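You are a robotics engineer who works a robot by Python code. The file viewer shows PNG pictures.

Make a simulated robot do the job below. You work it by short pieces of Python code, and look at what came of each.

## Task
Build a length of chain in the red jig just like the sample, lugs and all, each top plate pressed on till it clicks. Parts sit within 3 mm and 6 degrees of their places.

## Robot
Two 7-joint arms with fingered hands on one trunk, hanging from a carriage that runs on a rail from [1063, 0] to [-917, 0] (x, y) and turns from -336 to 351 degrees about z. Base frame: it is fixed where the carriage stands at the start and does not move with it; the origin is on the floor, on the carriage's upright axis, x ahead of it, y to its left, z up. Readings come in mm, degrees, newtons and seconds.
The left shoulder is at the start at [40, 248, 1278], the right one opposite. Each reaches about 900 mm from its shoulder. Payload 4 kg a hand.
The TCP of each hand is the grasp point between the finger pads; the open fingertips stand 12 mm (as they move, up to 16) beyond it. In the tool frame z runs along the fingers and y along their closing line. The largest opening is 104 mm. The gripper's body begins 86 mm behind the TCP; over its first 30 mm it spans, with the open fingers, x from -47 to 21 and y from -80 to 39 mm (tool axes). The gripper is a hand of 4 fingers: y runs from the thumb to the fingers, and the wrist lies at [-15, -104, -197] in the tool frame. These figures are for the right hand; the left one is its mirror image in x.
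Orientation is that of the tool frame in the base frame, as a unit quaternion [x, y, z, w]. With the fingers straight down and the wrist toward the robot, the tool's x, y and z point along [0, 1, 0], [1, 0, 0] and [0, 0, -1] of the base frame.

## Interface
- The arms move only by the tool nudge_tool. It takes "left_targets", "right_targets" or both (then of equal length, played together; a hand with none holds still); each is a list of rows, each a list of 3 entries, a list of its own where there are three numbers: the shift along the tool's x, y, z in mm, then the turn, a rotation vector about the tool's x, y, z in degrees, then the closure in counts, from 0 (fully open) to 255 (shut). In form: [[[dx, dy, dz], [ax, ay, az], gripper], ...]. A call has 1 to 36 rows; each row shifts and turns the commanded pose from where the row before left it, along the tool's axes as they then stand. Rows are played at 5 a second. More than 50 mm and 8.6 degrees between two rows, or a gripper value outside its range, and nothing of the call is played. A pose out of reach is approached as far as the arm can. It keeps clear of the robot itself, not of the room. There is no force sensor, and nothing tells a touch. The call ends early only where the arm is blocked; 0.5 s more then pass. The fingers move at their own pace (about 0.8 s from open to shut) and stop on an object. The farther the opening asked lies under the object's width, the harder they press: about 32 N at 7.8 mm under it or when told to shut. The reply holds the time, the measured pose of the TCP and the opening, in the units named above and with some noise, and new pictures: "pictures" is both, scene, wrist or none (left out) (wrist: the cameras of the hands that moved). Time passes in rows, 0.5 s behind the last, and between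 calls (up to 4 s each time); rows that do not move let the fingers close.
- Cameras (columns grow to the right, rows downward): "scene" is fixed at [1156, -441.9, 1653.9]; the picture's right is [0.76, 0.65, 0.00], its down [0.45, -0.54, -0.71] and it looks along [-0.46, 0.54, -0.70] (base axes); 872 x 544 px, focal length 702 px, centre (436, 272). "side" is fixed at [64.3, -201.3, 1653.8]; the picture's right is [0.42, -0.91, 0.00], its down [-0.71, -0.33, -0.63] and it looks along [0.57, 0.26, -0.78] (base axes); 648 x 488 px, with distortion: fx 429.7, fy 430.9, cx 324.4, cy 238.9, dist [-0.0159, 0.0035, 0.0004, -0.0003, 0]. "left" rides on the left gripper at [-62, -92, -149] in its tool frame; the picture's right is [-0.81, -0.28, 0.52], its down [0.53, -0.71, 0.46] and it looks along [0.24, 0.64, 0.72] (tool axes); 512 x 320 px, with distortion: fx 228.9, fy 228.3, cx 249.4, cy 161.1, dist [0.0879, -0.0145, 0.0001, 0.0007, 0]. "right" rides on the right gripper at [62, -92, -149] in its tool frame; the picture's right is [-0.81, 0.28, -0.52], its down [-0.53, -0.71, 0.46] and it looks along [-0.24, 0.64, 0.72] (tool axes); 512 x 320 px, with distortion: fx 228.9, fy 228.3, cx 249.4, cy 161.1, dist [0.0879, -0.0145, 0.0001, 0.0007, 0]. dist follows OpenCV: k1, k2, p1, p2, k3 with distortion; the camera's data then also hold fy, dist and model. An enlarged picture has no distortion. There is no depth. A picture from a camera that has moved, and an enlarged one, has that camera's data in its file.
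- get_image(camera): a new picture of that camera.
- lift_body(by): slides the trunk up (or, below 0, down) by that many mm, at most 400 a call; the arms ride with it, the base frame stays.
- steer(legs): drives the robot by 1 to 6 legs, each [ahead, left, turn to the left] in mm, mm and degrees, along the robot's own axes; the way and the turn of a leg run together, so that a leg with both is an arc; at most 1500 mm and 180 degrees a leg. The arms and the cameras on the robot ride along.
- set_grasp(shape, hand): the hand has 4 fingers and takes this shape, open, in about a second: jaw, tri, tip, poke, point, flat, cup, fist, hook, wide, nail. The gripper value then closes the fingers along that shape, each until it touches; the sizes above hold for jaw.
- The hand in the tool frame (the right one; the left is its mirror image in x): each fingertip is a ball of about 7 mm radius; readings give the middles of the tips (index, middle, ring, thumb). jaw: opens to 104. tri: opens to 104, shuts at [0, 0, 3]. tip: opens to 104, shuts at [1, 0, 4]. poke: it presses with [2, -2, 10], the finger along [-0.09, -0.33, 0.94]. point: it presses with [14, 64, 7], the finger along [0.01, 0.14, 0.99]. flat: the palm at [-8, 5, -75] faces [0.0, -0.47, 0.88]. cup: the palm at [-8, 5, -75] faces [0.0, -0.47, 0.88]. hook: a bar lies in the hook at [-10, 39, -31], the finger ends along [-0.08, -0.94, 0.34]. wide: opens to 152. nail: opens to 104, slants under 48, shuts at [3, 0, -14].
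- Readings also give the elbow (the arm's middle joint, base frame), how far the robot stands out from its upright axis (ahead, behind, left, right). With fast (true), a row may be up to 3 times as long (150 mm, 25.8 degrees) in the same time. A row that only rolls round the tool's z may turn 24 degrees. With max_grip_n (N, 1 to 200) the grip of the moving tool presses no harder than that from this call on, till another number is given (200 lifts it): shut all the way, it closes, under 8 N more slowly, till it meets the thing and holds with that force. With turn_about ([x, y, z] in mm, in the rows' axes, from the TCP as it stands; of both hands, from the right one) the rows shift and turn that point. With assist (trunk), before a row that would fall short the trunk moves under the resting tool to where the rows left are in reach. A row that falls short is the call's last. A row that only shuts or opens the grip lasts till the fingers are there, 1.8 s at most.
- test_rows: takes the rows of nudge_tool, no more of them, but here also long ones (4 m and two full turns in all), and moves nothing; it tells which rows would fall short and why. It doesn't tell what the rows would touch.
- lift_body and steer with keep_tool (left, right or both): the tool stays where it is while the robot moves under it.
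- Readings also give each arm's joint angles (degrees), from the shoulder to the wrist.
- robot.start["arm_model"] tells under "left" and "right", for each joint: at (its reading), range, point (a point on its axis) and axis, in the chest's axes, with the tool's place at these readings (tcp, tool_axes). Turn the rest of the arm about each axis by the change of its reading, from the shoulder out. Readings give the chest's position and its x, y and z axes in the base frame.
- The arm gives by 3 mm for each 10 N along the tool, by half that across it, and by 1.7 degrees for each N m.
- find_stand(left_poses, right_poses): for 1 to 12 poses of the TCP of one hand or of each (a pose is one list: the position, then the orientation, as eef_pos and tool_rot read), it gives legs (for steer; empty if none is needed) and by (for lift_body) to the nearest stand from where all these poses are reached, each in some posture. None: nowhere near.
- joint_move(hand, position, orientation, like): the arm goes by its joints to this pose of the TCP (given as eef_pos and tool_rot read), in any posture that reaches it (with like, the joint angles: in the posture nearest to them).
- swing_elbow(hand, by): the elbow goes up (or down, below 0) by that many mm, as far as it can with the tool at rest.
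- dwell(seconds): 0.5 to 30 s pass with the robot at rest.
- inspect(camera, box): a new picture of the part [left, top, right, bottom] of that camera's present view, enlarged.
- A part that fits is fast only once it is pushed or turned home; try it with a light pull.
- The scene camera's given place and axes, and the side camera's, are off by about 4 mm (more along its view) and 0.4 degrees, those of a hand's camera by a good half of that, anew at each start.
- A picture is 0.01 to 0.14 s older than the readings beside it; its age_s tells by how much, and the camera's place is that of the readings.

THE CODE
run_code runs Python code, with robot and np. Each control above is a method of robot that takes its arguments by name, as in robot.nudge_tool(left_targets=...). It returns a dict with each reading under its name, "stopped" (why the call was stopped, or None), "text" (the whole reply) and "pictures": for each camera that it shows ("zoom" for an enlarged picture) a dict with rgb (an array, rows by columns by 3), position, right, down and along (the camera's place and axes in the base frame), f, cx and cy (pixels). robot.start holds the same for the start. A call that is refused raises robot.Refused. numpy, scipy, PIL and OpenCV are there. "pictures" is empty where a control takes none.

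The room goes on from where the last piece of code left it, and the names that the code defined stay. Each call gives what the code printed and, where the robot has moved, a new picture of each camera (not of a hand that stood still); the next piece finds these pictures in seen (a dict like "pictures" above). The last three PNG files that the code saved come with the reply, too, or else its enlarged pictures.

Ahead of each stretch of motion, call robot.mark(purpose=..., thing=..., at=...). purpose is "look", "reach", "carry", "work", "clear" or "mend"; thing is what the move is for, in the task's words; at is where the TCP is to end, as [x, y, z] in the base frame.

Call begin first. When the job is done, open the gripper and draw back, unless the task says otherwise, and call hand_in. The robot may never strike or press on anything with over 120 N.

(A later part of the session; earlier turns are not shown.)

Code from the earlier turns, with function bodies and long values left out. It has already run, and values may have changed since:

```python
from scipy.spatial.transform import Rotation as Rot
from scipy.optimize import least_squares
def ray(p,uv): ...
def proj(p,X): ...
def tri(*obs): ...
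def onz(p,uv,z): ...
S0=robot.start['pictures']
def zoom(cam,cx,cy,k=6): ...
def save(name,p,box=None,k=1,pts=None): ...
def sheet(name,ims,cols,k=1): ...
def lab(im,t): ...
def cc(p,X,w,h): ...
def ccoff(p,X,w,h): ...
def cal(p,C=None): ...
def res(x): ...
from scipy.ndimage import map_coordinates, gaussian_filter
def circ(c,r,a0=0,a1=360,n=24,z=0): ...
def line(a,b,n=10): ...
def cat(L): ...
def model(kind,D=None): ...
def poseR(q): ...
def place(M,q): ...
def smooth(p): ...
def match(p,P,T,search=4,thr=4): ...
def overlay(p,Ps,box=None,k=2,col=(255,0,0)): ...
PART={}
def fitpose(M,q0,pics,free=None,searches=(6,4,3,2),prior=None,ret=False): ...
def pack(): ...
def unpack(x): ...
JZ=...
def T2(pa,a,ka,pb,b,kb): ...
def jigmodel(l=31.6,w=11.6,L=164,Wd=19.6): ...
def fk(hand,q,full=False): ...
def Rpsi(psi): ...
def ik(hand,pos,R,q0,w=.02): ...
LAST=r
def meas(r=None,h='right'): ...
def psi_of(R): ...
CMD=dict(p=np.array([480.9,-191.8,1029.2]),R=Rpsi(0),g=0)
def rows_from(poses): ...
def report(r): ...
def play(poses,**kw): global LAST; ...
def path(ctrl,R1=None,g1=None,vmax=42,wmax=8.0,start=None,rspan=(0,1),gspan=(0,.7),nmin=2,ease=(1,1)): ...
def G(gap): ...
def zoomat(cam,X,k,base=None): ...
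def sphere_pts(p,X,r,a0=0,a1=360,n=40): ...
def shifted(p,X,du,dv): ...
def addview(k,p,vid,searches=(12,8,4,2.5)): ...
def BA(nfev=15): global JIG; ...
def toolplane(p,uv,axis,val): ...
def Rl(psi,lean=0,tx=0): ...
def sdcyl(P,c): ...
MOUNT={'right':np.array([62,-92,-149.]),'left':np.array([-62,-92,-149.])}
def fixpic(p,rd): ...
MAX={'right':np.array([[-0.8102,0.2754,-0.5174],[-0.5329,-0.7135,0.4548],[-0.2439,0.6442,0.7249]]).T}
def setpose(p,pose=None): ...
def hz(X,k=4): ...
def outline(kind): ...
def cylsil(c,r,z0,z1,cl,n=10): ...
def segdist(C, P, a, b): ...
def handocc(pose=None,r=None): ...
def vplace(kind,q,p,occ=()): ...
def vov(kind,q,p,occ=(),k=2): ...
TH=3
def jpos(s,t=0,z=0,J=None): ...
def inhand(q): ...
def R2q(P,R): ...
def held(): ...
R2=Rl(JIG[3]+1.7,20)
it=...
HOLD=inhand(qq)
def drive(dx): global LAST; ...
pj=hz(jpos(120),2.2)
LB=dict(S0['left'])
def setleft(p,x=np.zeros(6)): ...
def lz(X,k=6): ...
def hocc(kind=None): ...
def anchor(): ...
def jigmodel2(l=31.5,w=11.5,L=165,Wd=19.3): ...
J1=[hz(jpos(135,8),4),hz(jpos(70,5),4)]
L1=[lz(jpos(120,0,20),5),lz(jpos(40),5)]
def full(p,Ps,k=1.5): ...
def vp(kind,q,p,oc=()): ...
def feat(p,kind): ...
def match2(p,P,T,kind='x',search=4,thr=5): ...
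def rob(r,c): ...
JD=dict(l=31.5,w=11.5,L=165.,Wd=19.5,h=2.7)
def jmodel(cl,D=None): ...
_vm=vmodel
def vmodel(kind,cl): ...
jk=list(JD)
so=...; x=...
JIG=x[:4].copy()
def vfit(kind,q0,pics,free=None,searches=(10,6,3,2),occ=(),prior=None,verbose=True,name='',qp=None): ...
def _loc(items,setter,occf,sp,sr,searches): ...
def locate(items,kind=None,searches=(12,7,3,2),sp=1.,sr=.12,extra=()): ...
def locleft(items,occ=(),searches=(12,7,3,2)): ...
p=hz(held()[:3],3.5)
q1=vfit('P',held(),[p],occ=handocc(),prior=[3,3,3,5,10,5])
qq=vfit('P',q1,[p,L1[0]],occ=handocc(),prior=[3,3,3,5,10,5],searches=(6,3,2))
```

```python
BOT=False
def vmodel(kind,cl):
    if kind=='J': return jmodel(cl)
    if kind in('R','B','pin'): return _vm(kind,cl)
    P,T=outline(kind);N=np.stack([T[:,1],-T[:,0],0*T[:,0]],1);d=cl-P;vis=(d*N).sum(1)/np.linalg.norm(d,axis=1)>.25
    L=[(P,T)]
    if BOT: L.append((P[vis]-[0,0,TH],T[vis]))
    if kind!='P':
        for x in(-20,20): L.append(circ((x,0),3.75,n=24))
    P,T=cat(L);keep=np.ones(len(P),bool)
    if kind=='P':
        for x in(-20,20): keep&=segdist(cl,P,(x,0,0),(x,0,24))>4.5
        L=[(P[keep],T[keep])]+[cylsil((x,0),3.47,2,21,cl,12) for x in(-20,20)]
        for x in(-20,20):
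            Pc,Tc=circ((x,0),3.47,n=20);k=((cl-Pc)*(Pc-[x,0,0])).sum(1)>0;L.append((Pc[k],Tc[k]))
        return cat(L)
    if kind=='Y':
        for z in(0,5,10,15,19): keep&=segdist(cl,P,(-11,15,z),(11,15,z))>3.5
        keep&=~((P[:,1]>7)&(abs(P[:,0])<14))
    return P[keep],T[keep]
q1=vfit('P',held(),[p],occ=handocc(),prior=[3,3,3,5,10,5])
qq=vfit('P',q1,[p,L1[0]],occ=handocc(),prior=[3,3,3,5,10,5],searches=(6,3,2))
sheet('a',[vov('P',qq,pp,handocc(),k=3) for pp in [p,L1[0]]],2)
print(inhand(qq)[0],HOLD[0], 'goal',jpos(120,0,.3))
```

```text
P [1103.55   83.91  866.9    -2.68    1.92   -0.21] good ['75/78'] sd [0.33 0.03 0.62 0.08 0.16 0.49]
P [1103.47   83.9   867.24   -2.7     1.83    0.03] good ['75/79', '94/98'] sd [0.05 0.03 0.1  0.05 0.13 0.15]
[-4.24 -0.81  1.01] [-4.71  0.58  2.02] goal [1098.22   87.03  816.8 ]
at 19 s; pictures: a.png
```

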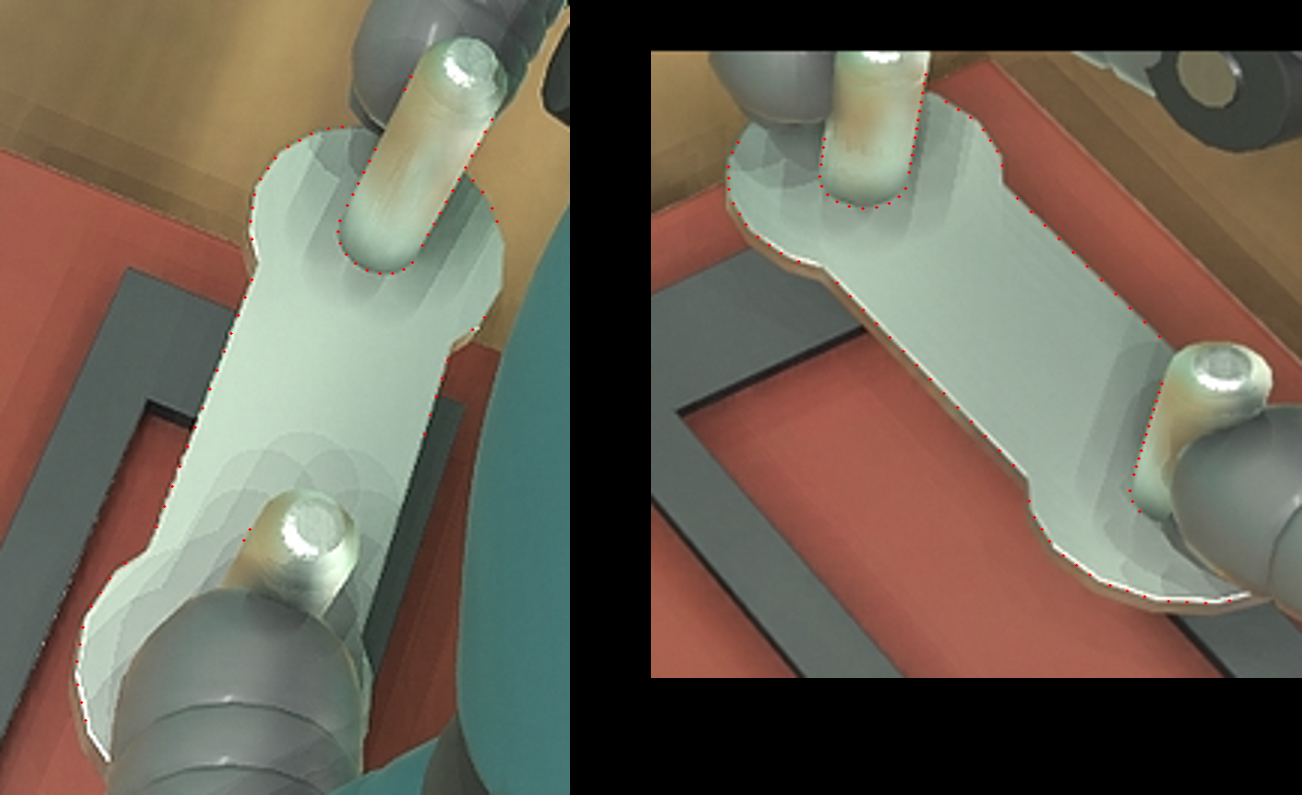

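```python
HOLD=inhand(qq)
def handfor(q):
    R=poseR(q)@HOLD[1].T;return np.array(q[:3])-R@HOLD[0],R
def jq(s,z,t=0,yaw=0): return np.r_[jpos(s,t,z),JIG[3]+yaw,0,0]
P_,R_=handfor(jq(120,6))
r=play(path([P_+[0,0,15],P_],R_,255,vmax=20,rspan=(0,.7)))
def look(kind,s,show=True,prior=(2,2,2,4,6,4),extra=(),k=3.5):
    global HOLD
    J1=[hz(jpos(s+12,10),4),hz(jpos(s-35,5),4)]
    locate([('J',JIG,p) for p in J1],kind,extra=extra)
    L1=[lz((jpos(s)+held()[:3])/2,5),lz(jpos(s+(-70 if s>0 else 70)),5)]
    locleft([('J',JIG,p) for p in L1],hocc(kind)+list(extra))
    p=hz(held()[:3],k)
    q1=vfit(kind,held(),[p],occ=handocc(),prior=prior)
    qq=vfit(kind,q1,[p,L1[0]],occ=handocc(),prior=prior,searches=(5,3,2))
    old=HOLD[0];HOLD=inhand(qq)
    print('in jig frame',(qq[:3]-jpos(s))@poseR(JIG),'yaw',round((qq[3]-JIG[3]+90)%180-90,2),'tilt',qq[4:],'slip',HOLD[0]-old)
    if show: sheet('a',[full(pp,[vp('J',JIG,pp,hocc(kind)+list(extra)),vp(kind,qq,pp,handocc())],1.7) for pp in [p,L1[0]]],2)
    return qq
qq=look('P',120)
```

```text
t 19.9 stop None | tcp [1098.8   90.8  824.4] psi -2.69 | err [-0.41  0.09 -0.37] [0.09 0.22 0.3 ] | gap 40.4 tips [2.4, 27.1, -12.8] [1.3, -29.4, -14.8]
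   q [17.5, 6.8, -53.6, 95.7, -5.8, -67.4, 66.5] elbow [779.2, -258.7, 971.7] base [624.9, 2.1, 0.3] chest [626.8, -0.3, 1277.0]
true-cmd [ 0.25  0.27  0.01 -0.    0.    0.09] good 49/62 sd [0.08 0.03 0.17] | reading-true [-0.66 -0.17 -0.38]
left off [ 0.42 -0.64  0.58 -0.06 -0.03 -0.02] good 167/167 sd [0.22 0.2  0.25]
P [1097.95   87.69  823.32   -4.29    0.52    0.56] good ['77/80'] sd [0.3  0.05 0.56 0.07 0.15 0.45]
P [1098.62   87.61  822.07   -4.24    0.54   -0.05] good ['75/78', '91/95'] sd [0.06 0.03 0.13 0.06 0.15 0.19]
in jig frame [0.37 0.6  5.57] yaw -0.48 tilt [ 0.54 -0.05] slip [0.17 0.13 0.51]
at 20 s; pictures: scene, right, side, a.png
```

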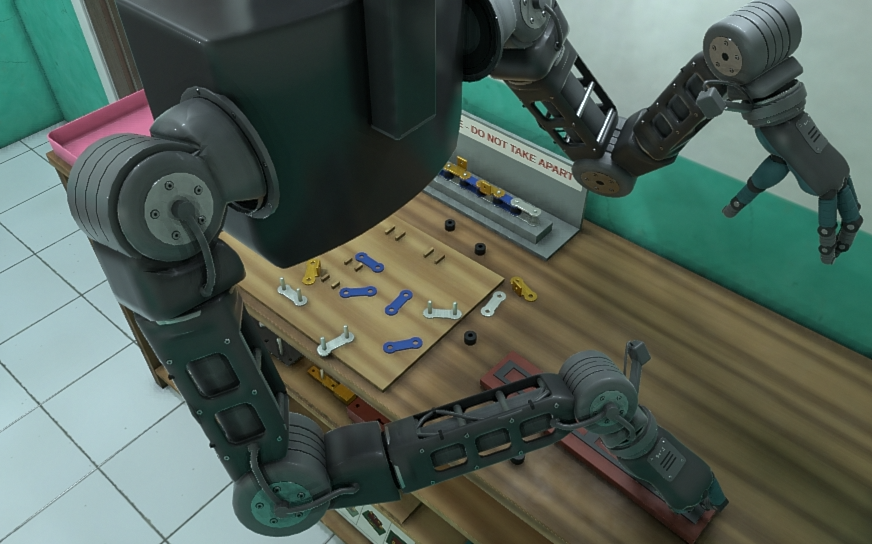

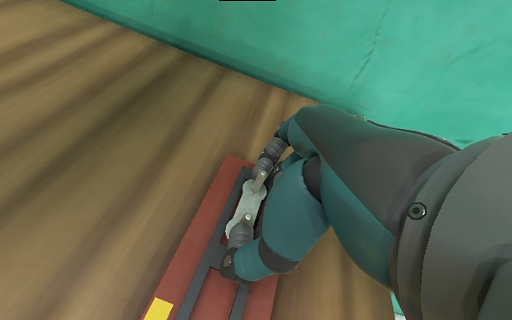

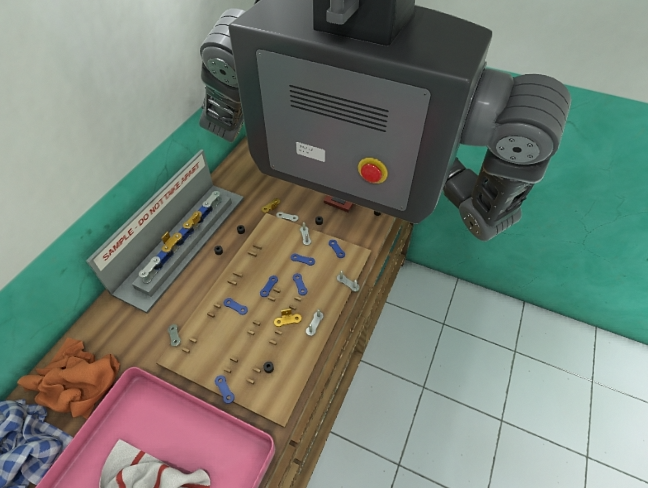

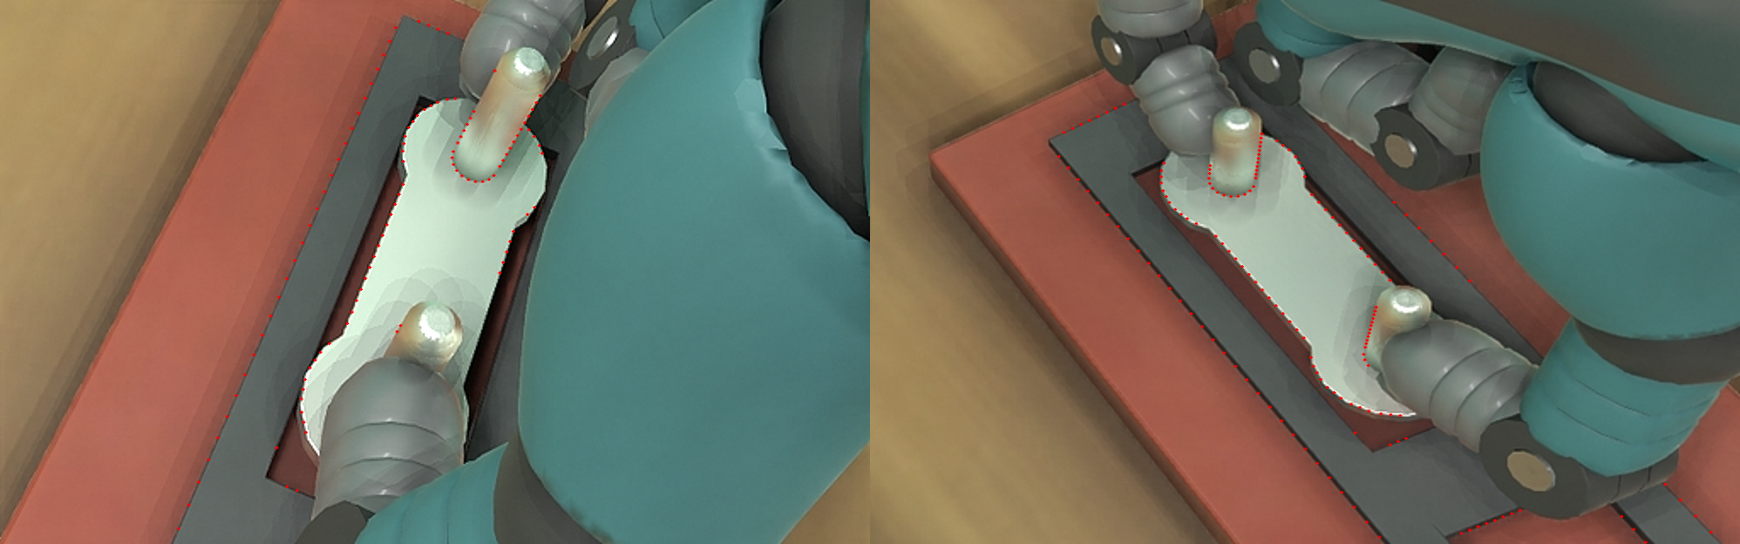

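```python
P_,R_=handfor(jq(120,0))
r=play([(P_+[0,0,z],R_,255) for z in (4.2,2.5,1,0)])
qq=look('P',120)
```

```text
t 21.0 stop None | tcp [1099.    90.   818.7] psi -2.71 | err [-0.03 -0.43 -0.47] [-0.1   0.06 -0.28] | gap 40.4 tips [2.5, 26.5, -15.0] [1.3, -29.4, -14.8]
   q [17.5, 6.6, -53.8, 94.8, -6.2, -67.3, 66.5] elbow [781.5, -259.8, 973.1] base [624.9, 2.1, 0.3] chest [626.7, -0.4, 1277.0]
true-cmd [ 0.82 -0.28  0.09  0.   -0.   -0.1 ] good 60/63 sd [0.08 0.02 0.15] | reading-true [-0.85 -0.15 -0.56]
left off [ 0.39 -0.63  0.67 -0.06 -0.03 -0.03] good 165/165 sd [0.22 0.2  0.24]
P [1098.65   86.85  817.27   -3.95    0.23    0.23] good ['76/78'] sd [0.3  0.05 0.56 0.07 0.17 0.46]
P [1098.72   86.83  817.18   -4.03   -0.01    0.15] good ['76/79', '94/97'] sd [0.05 0.03 0.12 0.05 0.16 0.19]
in jig frame [ 0.51 -0.17  0.68] yaw -0.26 tilt [-0.01  0.15] slip [ 0.24 -0.31 -0.54]
at 21 s; pictures: scene, right, side, a.png
```

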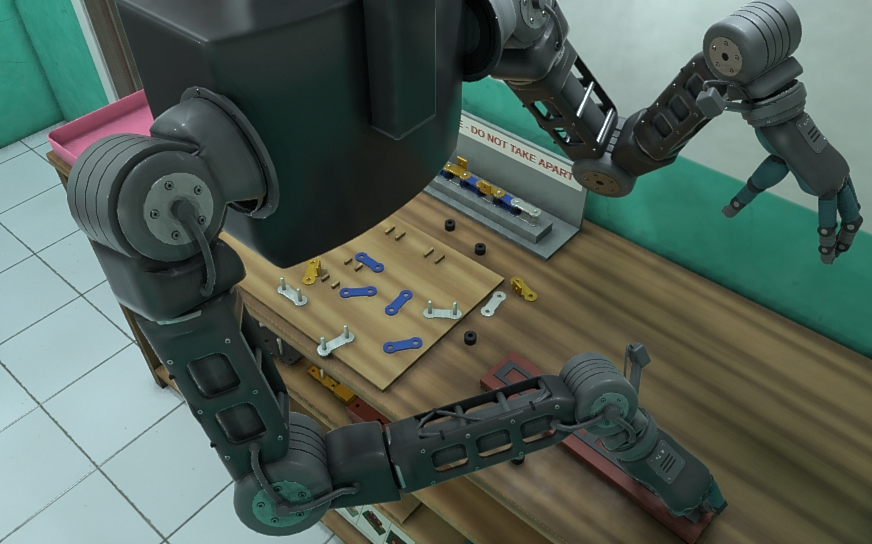

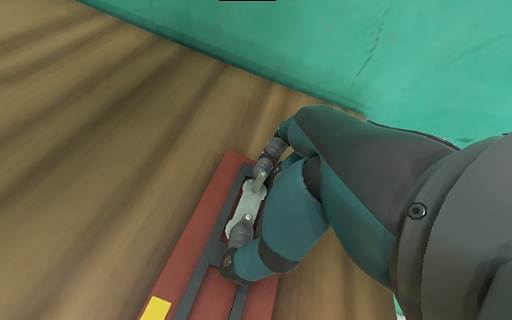

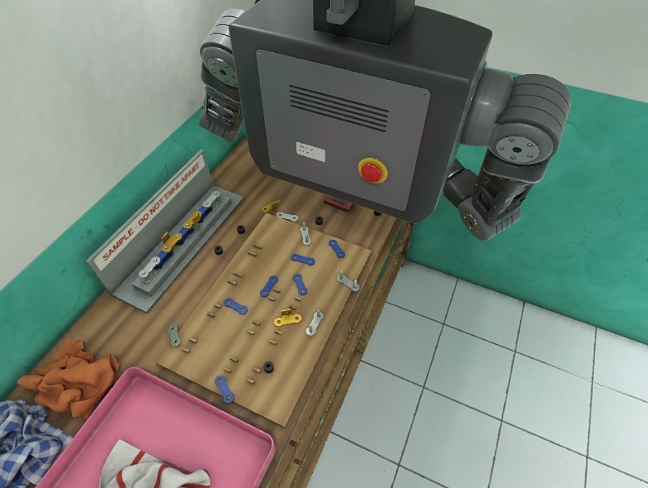

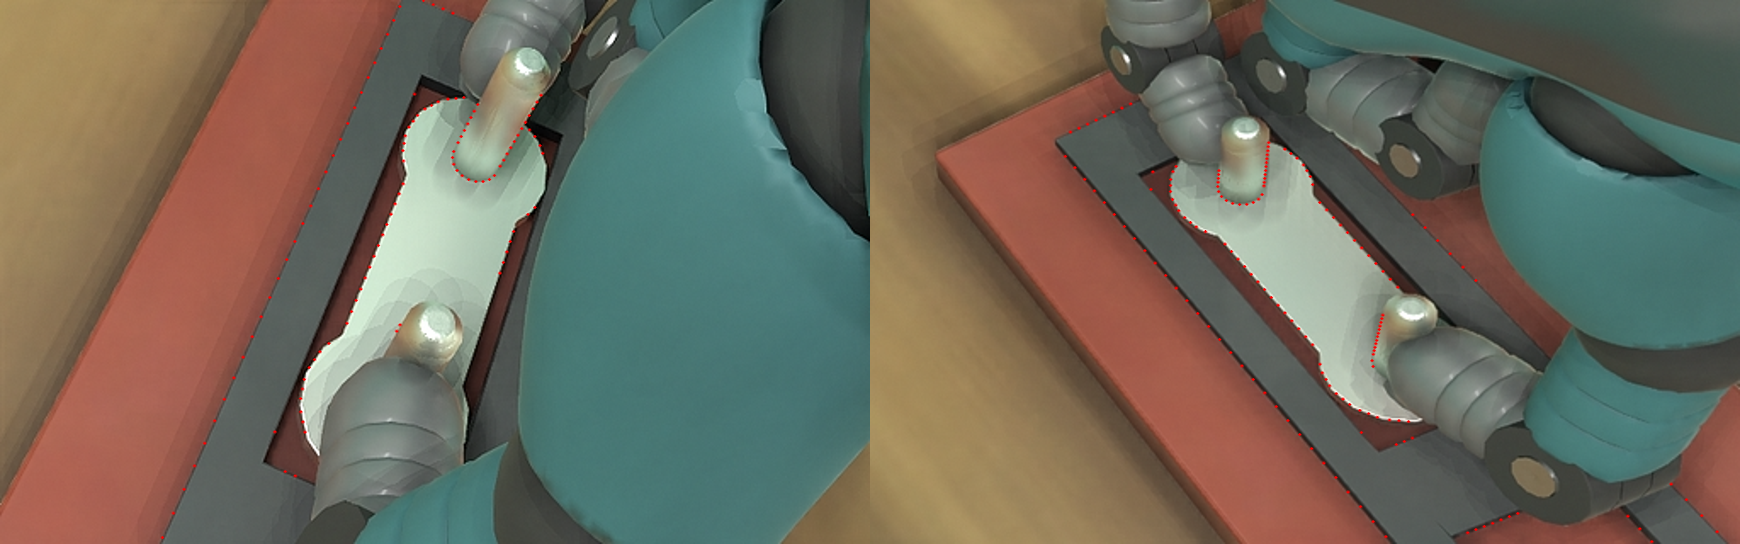

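```python
PIN_TOOL=np.array([1.2,-0.4,-14.])
def pin_grasp(q,h=17.,lean=20):
    R=Rl(q[3],lean);return np.array([q[0],q[1],q[2]+h])-R@PIN_TOOL,R
for k in ['P4','P3','P2']:
    pg,R=pin_grasp(PART[k]);up=CMD['p']+[0,0,45]
    ps=[(up,CMD['R'],G(56)),(pg+[0,0,45],R,G(56)),(pg,R,G(56))]
    print(k,pg,robot.test_rows(right_targets=rows_from(ps))['text'])
print('trunk corner',tri((cal(dict(seen['scene'],cam='scene')),(283,266)),(cal(dict(seen['side'],cam='side')),(425,222))))
for y in(-100,-140,-170):
    o,d=ray(cal(dict(seen['scene'],cam='scene')),(283,266));print(o+d*(y-o[1])/d[1])
    o,d=ray(cal(dict(seen['side'],cam='side')),(415,222));print(' back',o+d*(y-o[1])/d[1])
```

```text
P4 [673.72 136.9  815.03] every row is in reach
right fingertips at the last pose, as now bent (base frame): [[696.0, 150.0, 829.0], [687.0, 112.0, 867.0], [697.0, 97.0, 869.0], [651.0, 115.0, 829.0]]
P3 [586.16 -18.01 815.03] right hand would fall short: row 2 (row 2: joint 4 at its end (1 is at the shoulder); short by 107.0 mm and 16.0 degrees; another posture of the arm reaches the last pose; with assist the robot looks for a place from which the rows are in reach)
right fingertips at the last pose, as now bent (base frame): [[594.0, 7.0, 829.0], [612.0, -29.0, 867.0], [629.0, -34.0, 869.0], [582.0, -49.0, 829.0]]
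P2 [396.15   8.18 815.02] every row is in reach
right fingertips at the last pose, as now bent (base frame): [[422.0, 4.0, 829.0], [392.0, -21.0, 867.0], [391.0, -39.0, 869.0], [365.0, 3.0, 829.0]]
trunk corner (array([ 624.62, -129.78, 1063.08]), [22.448402010657695, 22.448402010657816])
[ 615.95 -100.   1054.16]
 back [ 885.44 -100.    757.83]
[ 678.09 -140.   1123.28]
 back [ 558.19 -140.   1113.89]
[ 724.7  -170.   1175.13]
 back [ 312.76 -170.   1380.93]
at 21 s; pictures: scene, side
```

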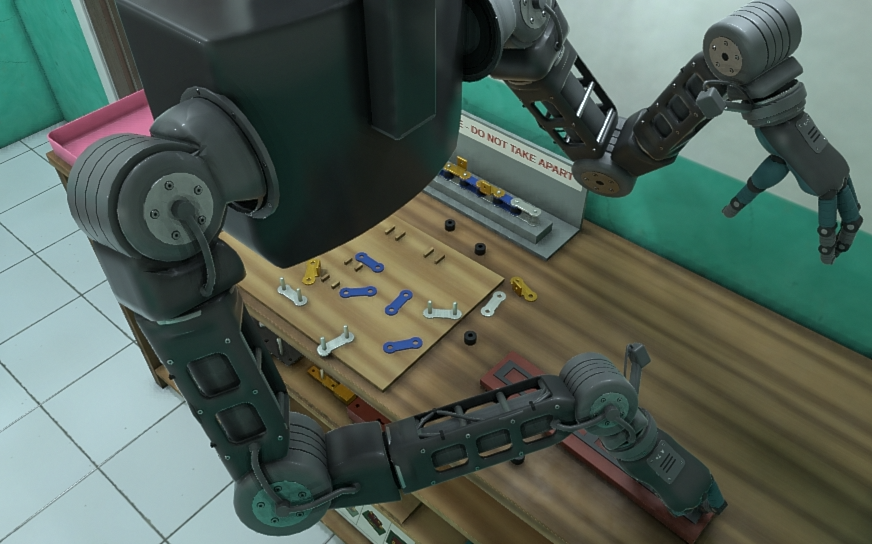

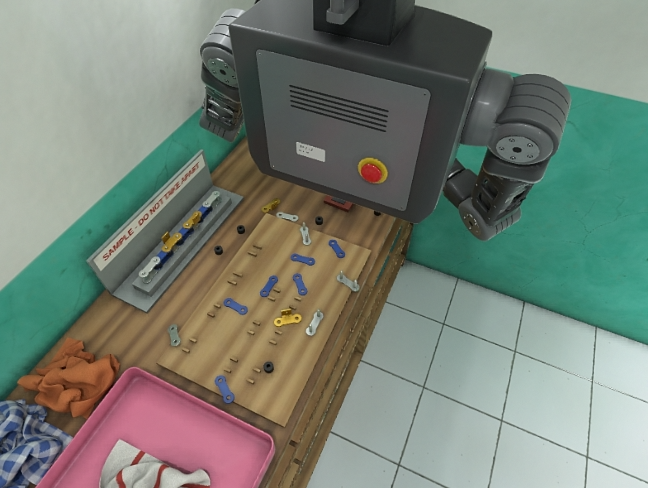

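```python
def drive(dx):
    global LAST
    b0=np.array(LAST['chest position']);x0=LAST['robot x, y, heading'][0];m0=meas()[0]
    r=robot.steer(legs=[[float(dx),0,0]]);LAST=r
    d=np.mean([r['chest position'][0]-b0[0],r['robot x, y, heading'][0]-x0,meas()[0][0]-m0[0]])
    CMD['p']=(CMD['p']+[d,0,0]+meas()[0])/2;report(r);return r
def X_(): return LAST['chest position'][0]
def mark(purpose,thing,at): robot.mark(purpose=purpose,thing=thing,at=[float(v) for v in at])
p0=CMD['p'].copy();R0=CMD['R'];mark('clear','pin link',p0+[0,0,45])
r=play([(p0,R0,G(54))]+[(p0+[0,0,z],R0,G(54)) for z in(4,14,28,40,45)])
pg,R1=pin_grasp(PART['P4']);mark('reach','pin link',pg)
r=drive(-200)
hov=pg+[0,0,27]
r=play(path([hov+[40,0,35],hov],R1,G(56),rspan=(0,.85)))
def look_pick(k,z=4,others=(),free=(0,1,2,3)):
    anchor0=CMD['p'].copy();CMD['p']=(CMD['p']+meas()[0])/2
    it=[(k[0],PART[k],hz(PART[k][:3],z))]+[(o[0],PART[o],hz(PART[o][:3],5)) for o in others]
    locate(it)
    q=vfit(k[0],PART[k],[it[0][2]],free=[0,1,3] if k[0]!='R' else [0,1],occ=handocc(),searches=(4,2),name=k)
    sheet('a',[full(p,[vp(kd,qq,p,handocc())],1.4) for kd,qq,p in it[:4]],2)
    return q
q=look_pick('P4',others=['S2','B5'])
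zs=zoomat('scene',jpos(120),6,S0['scene']);LINK={}
LINK[3]=vfit('P',jq(120,.4),[zs]);sheet('b',[vov('P',LINK[3],zs,k=3)],1);print((LINK[3][:3]-jpos(120))@poseR(JIG))
```

```text
t 23.3 stop None | tcp [1098.8   89.5  864.2] psi -2.71 | err [-1.05 -0.65 -0.06] [-0.1   0.06 -0.19] | gap 54.0 tips [0.1, 34.4, -8.8] [-0.3, -35.1, -10.2]
   q [19.5, 6.7, -53.2, 100.6, -4.1, -74.1, 65.2] elbow [793.5, -261.7, 976.9] base [624.9, 2.1, 0.3] chest [626.8, -0.4, 1276.7]
t 25.2 stop None | tcp [899.8  88.4 863.1] psi -2.71 | err [-1.13 -0.87 -0.58] [-0.1   0.06 -0.19] | gap 54.0 tips [0.1, 34.4, -8.8] [-0.3, -35.1, -10.2]
   q [19.5, 6.7, -53.2, 100.6, -4.1, -74.1, 65.2] elbow [591.6, -263.4, 978.4] base [429.4, 0.9, 0.2] chest [427.9, 1.1, 1276.6]
t 27.9 stop None | tcp [673.  136.6 843.8] psi 36.55 | err [-0.72 -0.3   1.77] [ 0.13  0.04 -0.01] | gap 54.6 tips [-0.3, 34.5, -8.6] [0.1, -35.8, -10.1]
   q [11.6, 19.0, -71.0, 118.6, 7.0, -63.5, 47.0] elbow [541.4, -328.0, 969.8] base [428.9, 0.9, 0.2] chest [427.6, 1.1, 1276.2]
true-cmd [-0.18  0.26  0.84  0.07  0.01 -0.06] good 278/288 sd [0.02 0.02 0.07] | reading-true [-0.18 -0.41  0.05]
P4 [675.65 133.75 811.59  36.69] good ['73/77'] sd [0.05 0.03 0.07]
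P [1098.85   86.3   817.16   -4.38    0.64    0.05] good ['142/147'] sd [0.05 0.44 0.69 0.12 0.26 0.13]
[ 0.68 -0.69  0.67]
at 28 s; pictures: scene, right, left, side, a.png, b.png
```

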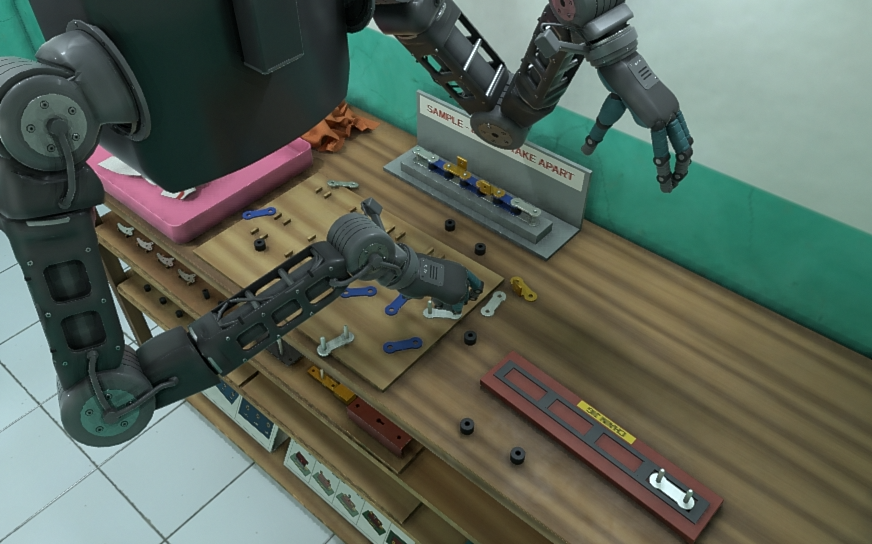

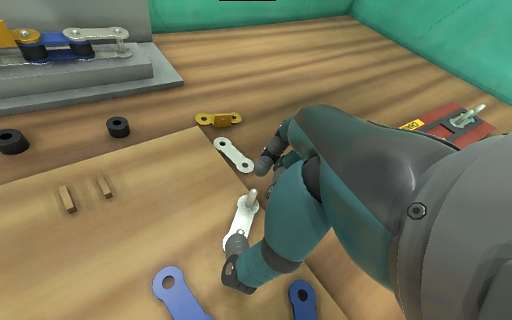

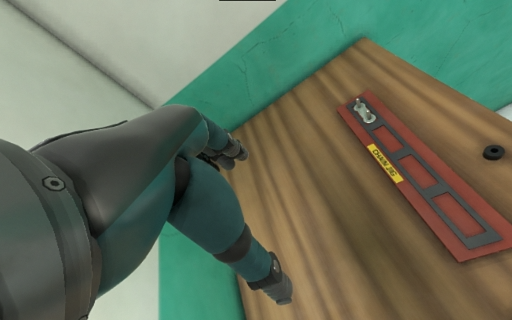

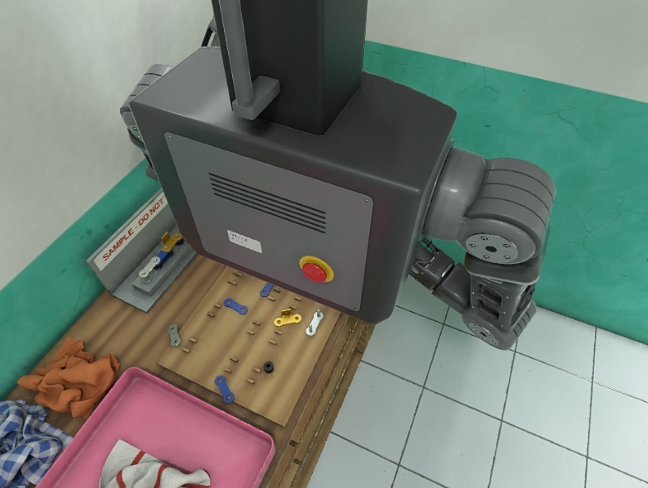

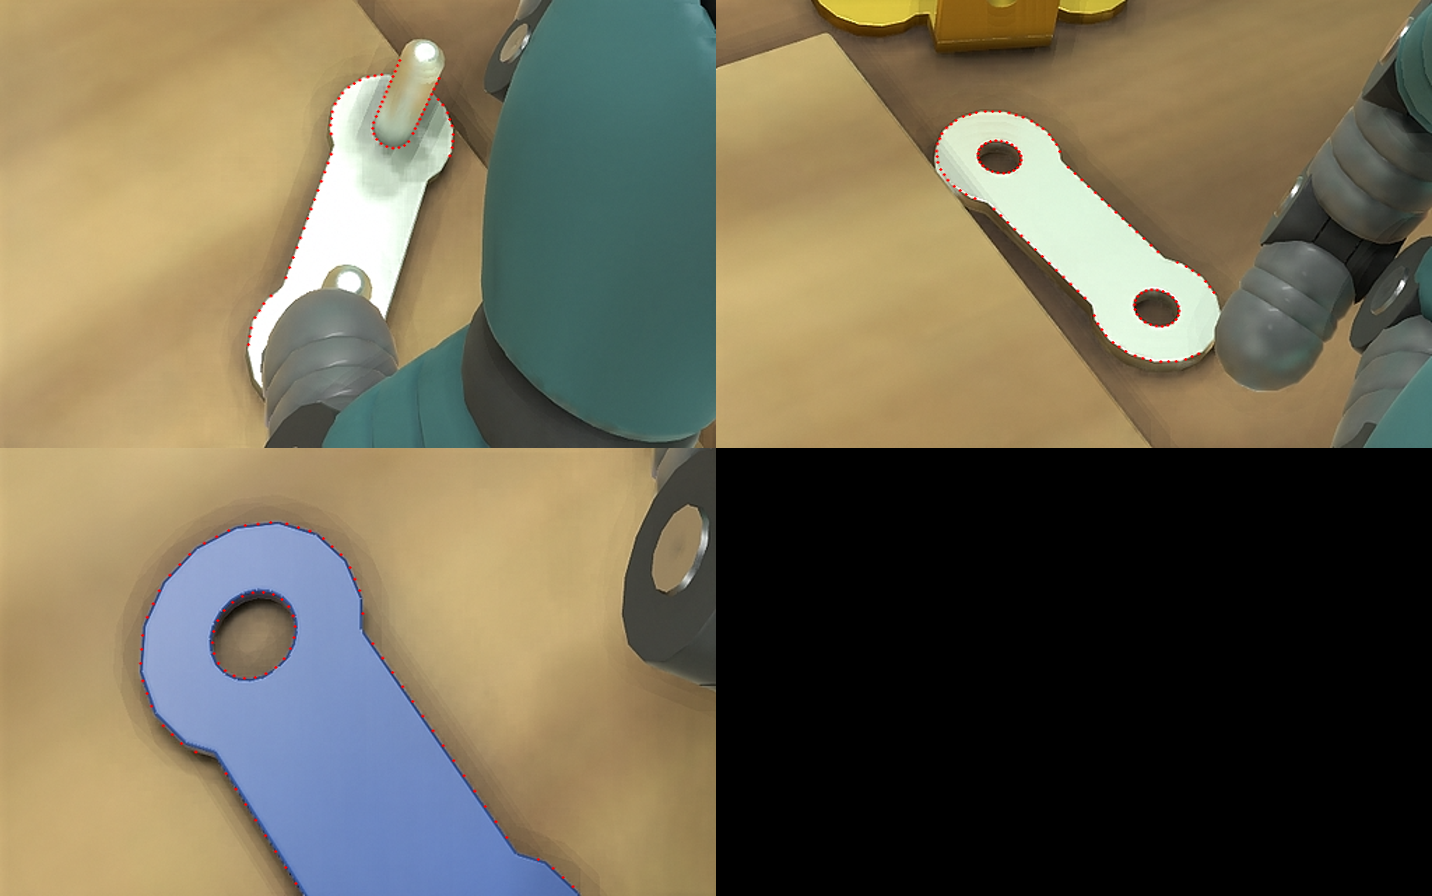

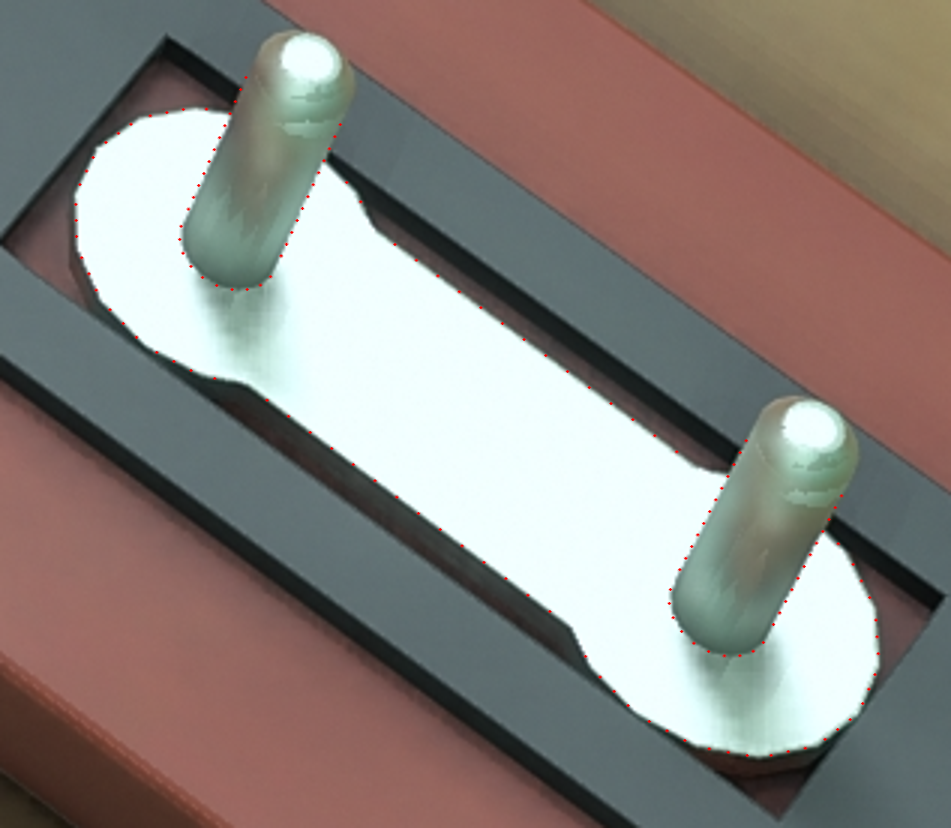

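```python
def pick_pin(q):
    global HOLD
    pg,R1=pin_grasp(q);d=CMD['p']-pg;mark('reach','pin link',pg)
    ps=[(pg+d*[a,a,b],R1,CMD['g']) for a,b in((.3,.8),(0,.5),(0,.22),(0,.06),(0,0))]+[(pg,R1,255)]
    r=play(ps,max_grip_n=10)
    HOLD=inhand(np.r_[q[:4],0,0]);p=hz(held()[:3],3.5)
    qq=vfit('P',held(),[p],occ=handocc(),prior=[2,2,.5,4,3,1]);HOLD=inhand(qq);print('hold',HOLD[0])
    return qq
def carry(goalq,thing,via=55,zc=None,final=None,g=255,up=(3,10,20),vmax=42):
    P_,R_=handfor(goalq);p0=CMD['p'].copy();R0=CMD['R']
    mark('carry',thing,P_ if final is None else final)
    ps=[(p0+[0,0,z],R0,g) for z in up]
    zc=zc or max(p0[2],P_[2])+via
    ps+=path([np.r_[p0[:2],zc],np.r_[p0[:2]*.75+P_[:2]*.25,zc],np.r_[P_[:2],zc],np.r_[P_[:2],zc],P_+[0,0,12]],R_,g,start=ps[-1],rspan=(.15,.8),ease=(0,1),vmax=vmax)
    ps+=[(P_+[0,0,z],R_,g) for z in(4,0)]
    return ps
qq=pick_pin(q)
ps=carry(jq(40.3,12),'pin link',via=45)
print(len(ps),np.array([p[0] for p in ps]).round(0).tolist())
print(robot.test_rows(right_targets=rows_from(ps))['text'])
sheet('a',[vov('P',qq,hz(held()[:3],3.5),handocc(),k=2)],1)
```

```text
t 30.0 stop None | tcp [672.7 137.3 814.2] psi 36.55 | err [-1.08  0.37 -0.83] [ 0.13  0.04 -0.14] | gap 43.2 tips [1.6, 28.7, -13.9] [1.7, -29.0, -14.9]
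   q [10.5, 19.0, -71.4, 114.4, 6.0, -58.9, 46.7] elbow [535.6, -327.1, 967.0] base [428.9, 0.9, 0.2] chest [427.6, 1.1, 1276.2]
P [677.67 133.12 811.76  36.76  -0.39  -0.01] good ['67/68'] sd [0.16 0.11 0.27 0.09 0.16 0.39]
hold [-6.17  0.84  1.23]
15 [[674.0, 137.0, 818.0], [674.0, 137.0, 825.0], [674.0, 137.0, 835.0], [702.0, 134.0, 861.0], [743.0, 129.0, 868.0], [785.0, 124.0, 872.0], [826.0, 120.0, 874.0], [868.0, 115.0, 874.0], [910.0, 110.0, 874.0], [951.0, 105.0, 873.0], [992.0, 101.0, 869.0], [1016.0, 98.0, 858.0], [1018.0, 98.0, 844.0], [1018.0, 98.0, 836.0], [1018.0, 98.0, 832.0]]
every row is in reach
right fingertips at the last pose, as now bent (base frame): [[1046.0, 92.0, 844.0], [1012.0, 73.0, 873.0], [1008.0, 55.0, 876.0], [988.0, 96.0, 845.0]]
at 30 s; pictures: scene, right, side, a.png
```

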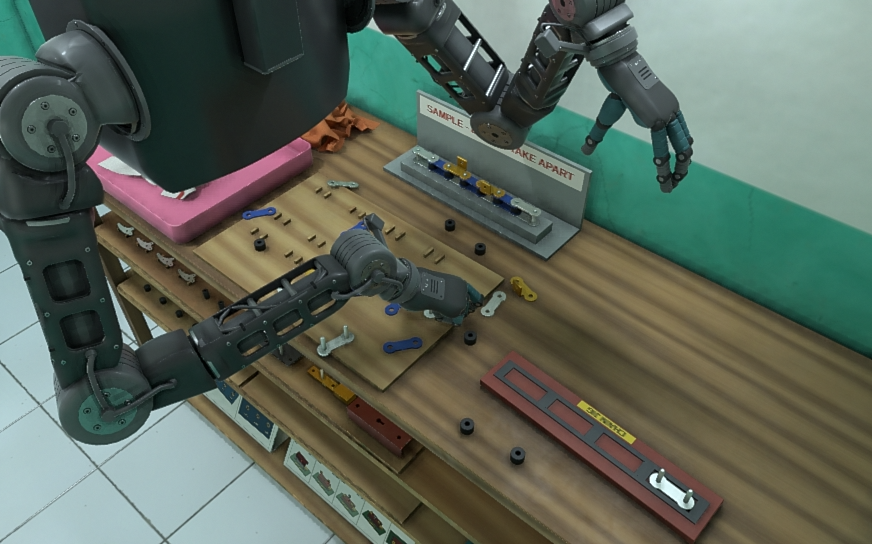

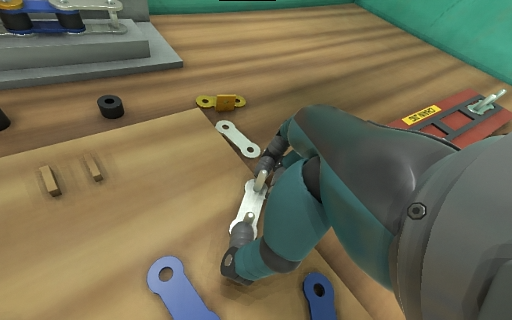

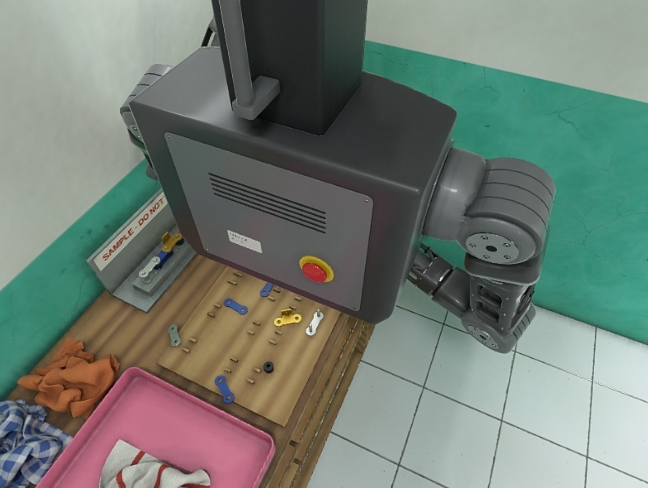

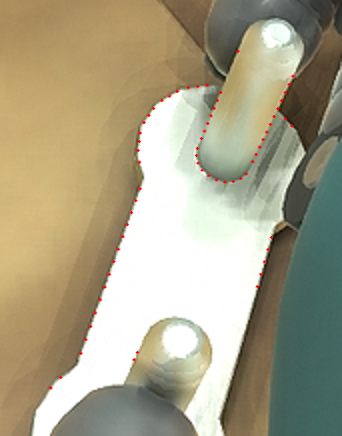

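```python
r=play(carry(jq(40.3,7.5),'pin link',via=45))
def linkocc():
    oc=[]
    for q in LINK.values():
        R=poseR(q);c=q[:3];oc.append((c+R@[-20,0,-1.5],c+R@[20,0,-1.5],12.5));oc+=[(c+R@[x,0,0],c+R@[x,0,25],5.5) for x in(-20,20)]
    return oc
CMD['p']=(CMD['p']+meas()[0])/2
qq=look('P',40,extra=linkocc())
```

```text
t 33.3 stop None | tcp [1017.2   98.   826.9] psi -3.77 | err [-1.01  0.34 -0.4 ] [-0.42  0.1   0.06] | gap 42.8 tips [1.6, 28.7, -13.9] [0.3, -28.5, -14.2]
   q [31.6, -0.3, -49.0, 72.0, 3.4, -57.1, 61.9] elbow [656.5, -223.1, 1012.2] base [428.9, 0.9, 0.2] chest [427.5, 1.1, 1276.7]
true-cmd [-0.11 -0.4  -0.1  -0.   -0.    0.05] good 67/67 sd [0.09 0.02 0.2 ] | reading-true [-0.4   0.57 -0.1 ]
left off [ 0.   -0.9   0.66 -0.07 -0.03 -0.03] good 321/321 sd [0.2  0.21 0.26]
P [1017.92   91.53  824.94   -2.85    0.69    0.13] good ['69/70'] sd [0.37 0.05 0.68 0.08 0.16 0.62]
P [1018.58   91.47  823.86   -2.89    0.65   -0.19] good ['66/69', '86/87'] sd [0.11 0.03 0.18 0.07 0.16 0.22]
in jig frame [ 0.24 -0.8   7.37] yaw 0.87 tilt [ 0.65 -0.19] slip [-0.44  0.54 -0.34]
at 33 s; pictures: scene, right, side, a.png
```

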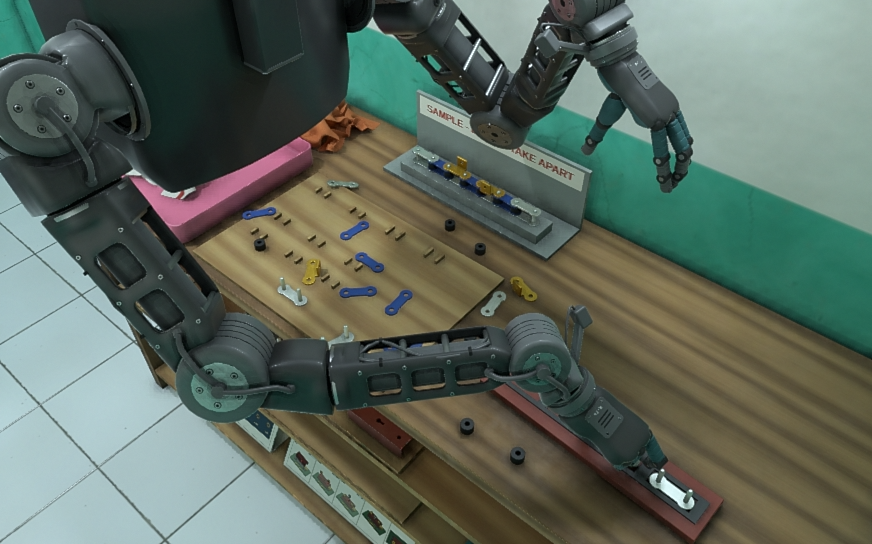

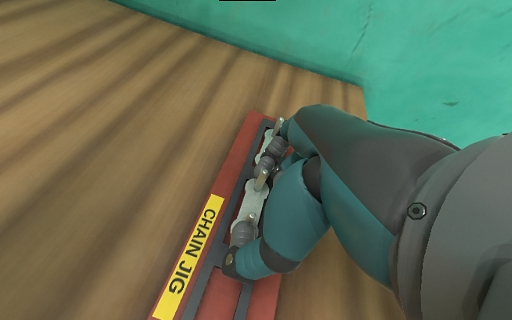

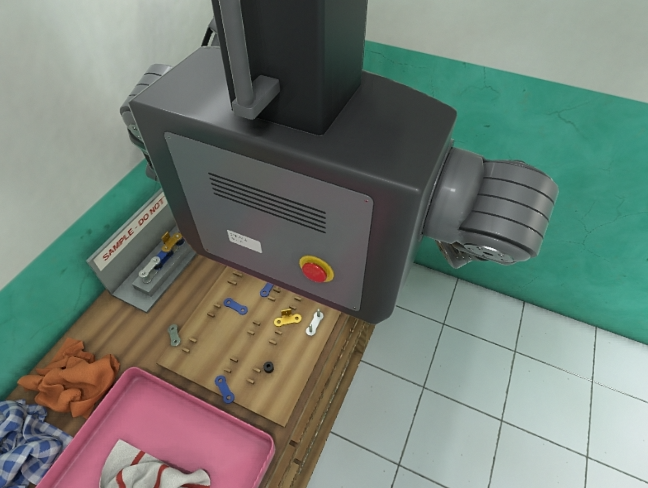

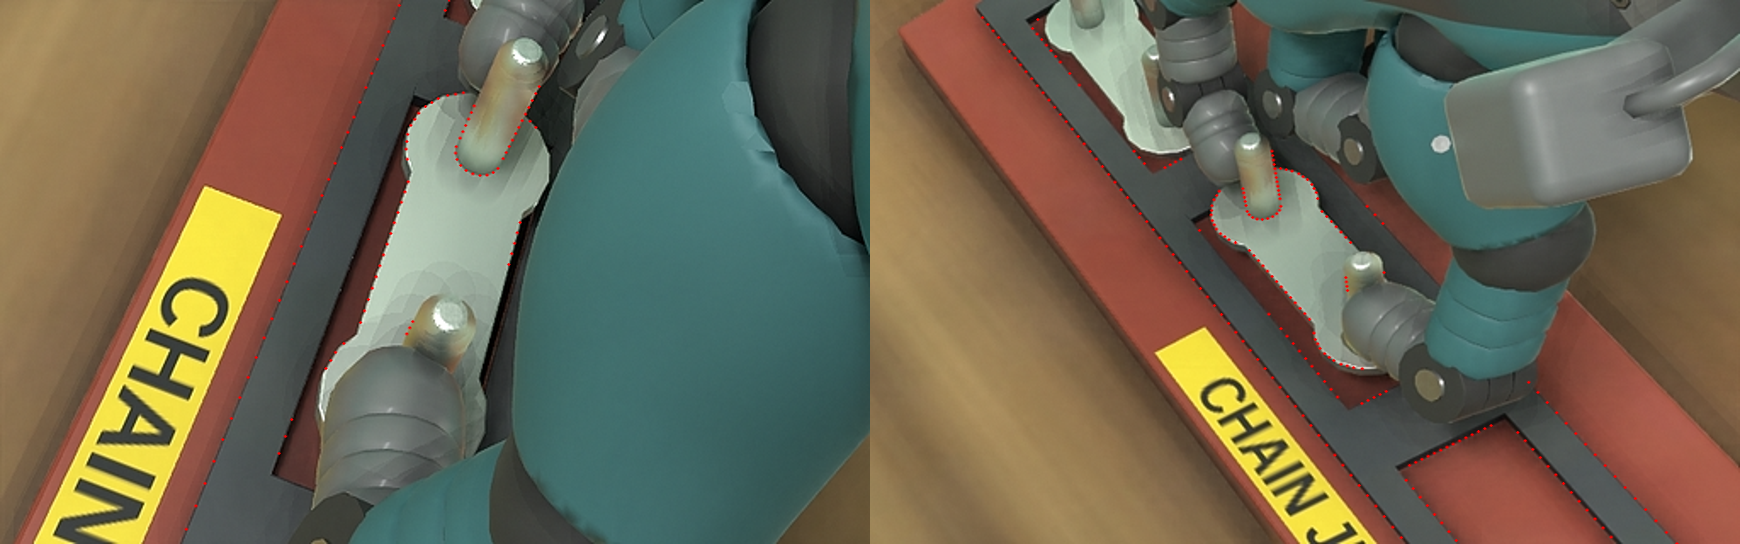

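```python
P_,R_=handfor(jq(40.2,0.1))
r=play([(P_+[0,0,z],R_,255) for z in (5.5,3.5,1.5,0)])
qq=look('P',40,extra=linkocc())
```

```text
t 34.6 stop None | tcp [1017.2   99.4  818.4] psi -4.82 | err [-0.51  1.12 -1.27] [-0.19 -0.   -0.16] | gap 42.8 tips [1.6, 28.7, -13.9] [0.3, -28.5, -14.2]
   q [31.5, -1.2, -49.1, 70.3, 2.0, -56.7, 63.1] elbow [653.3, -218.8, 1012.3] base [428.9, 0.9, 0.2] chest [427.6, 1.1, 1276.7]
true-cmd [ 0.06  0.84 -0.2   0.    0.   -0.05] good 58/59 sd [0.3  0.03 0.26] | reading-true [-0.57  0.27 -1.07]
left off [ 0.1  -1.    0.62 -0.07 -0.03 -0.04] good 293/293 sd [0.2  0.21 0.27]
P [1018.27   92.91  817.2    -3.74   -0.3    -0.11] good ['64/67'] sd [0.36 0.06 0.65 0.08 0.18 0.63]
P [1018.55   92.88  816.55   -3.75   -0.29   -0.44] good ['64/67', '83/84'] sd [0.12 0.04 0.2  0.07 0.15 0.26]
in jig frame [0.12 0.6  0.06] yaw 0.01 tilt [-0.29 -0.44] slip [-0.17 -0.07 -0.23]
at 35 s; pictures: scene, right, side, a.png
```

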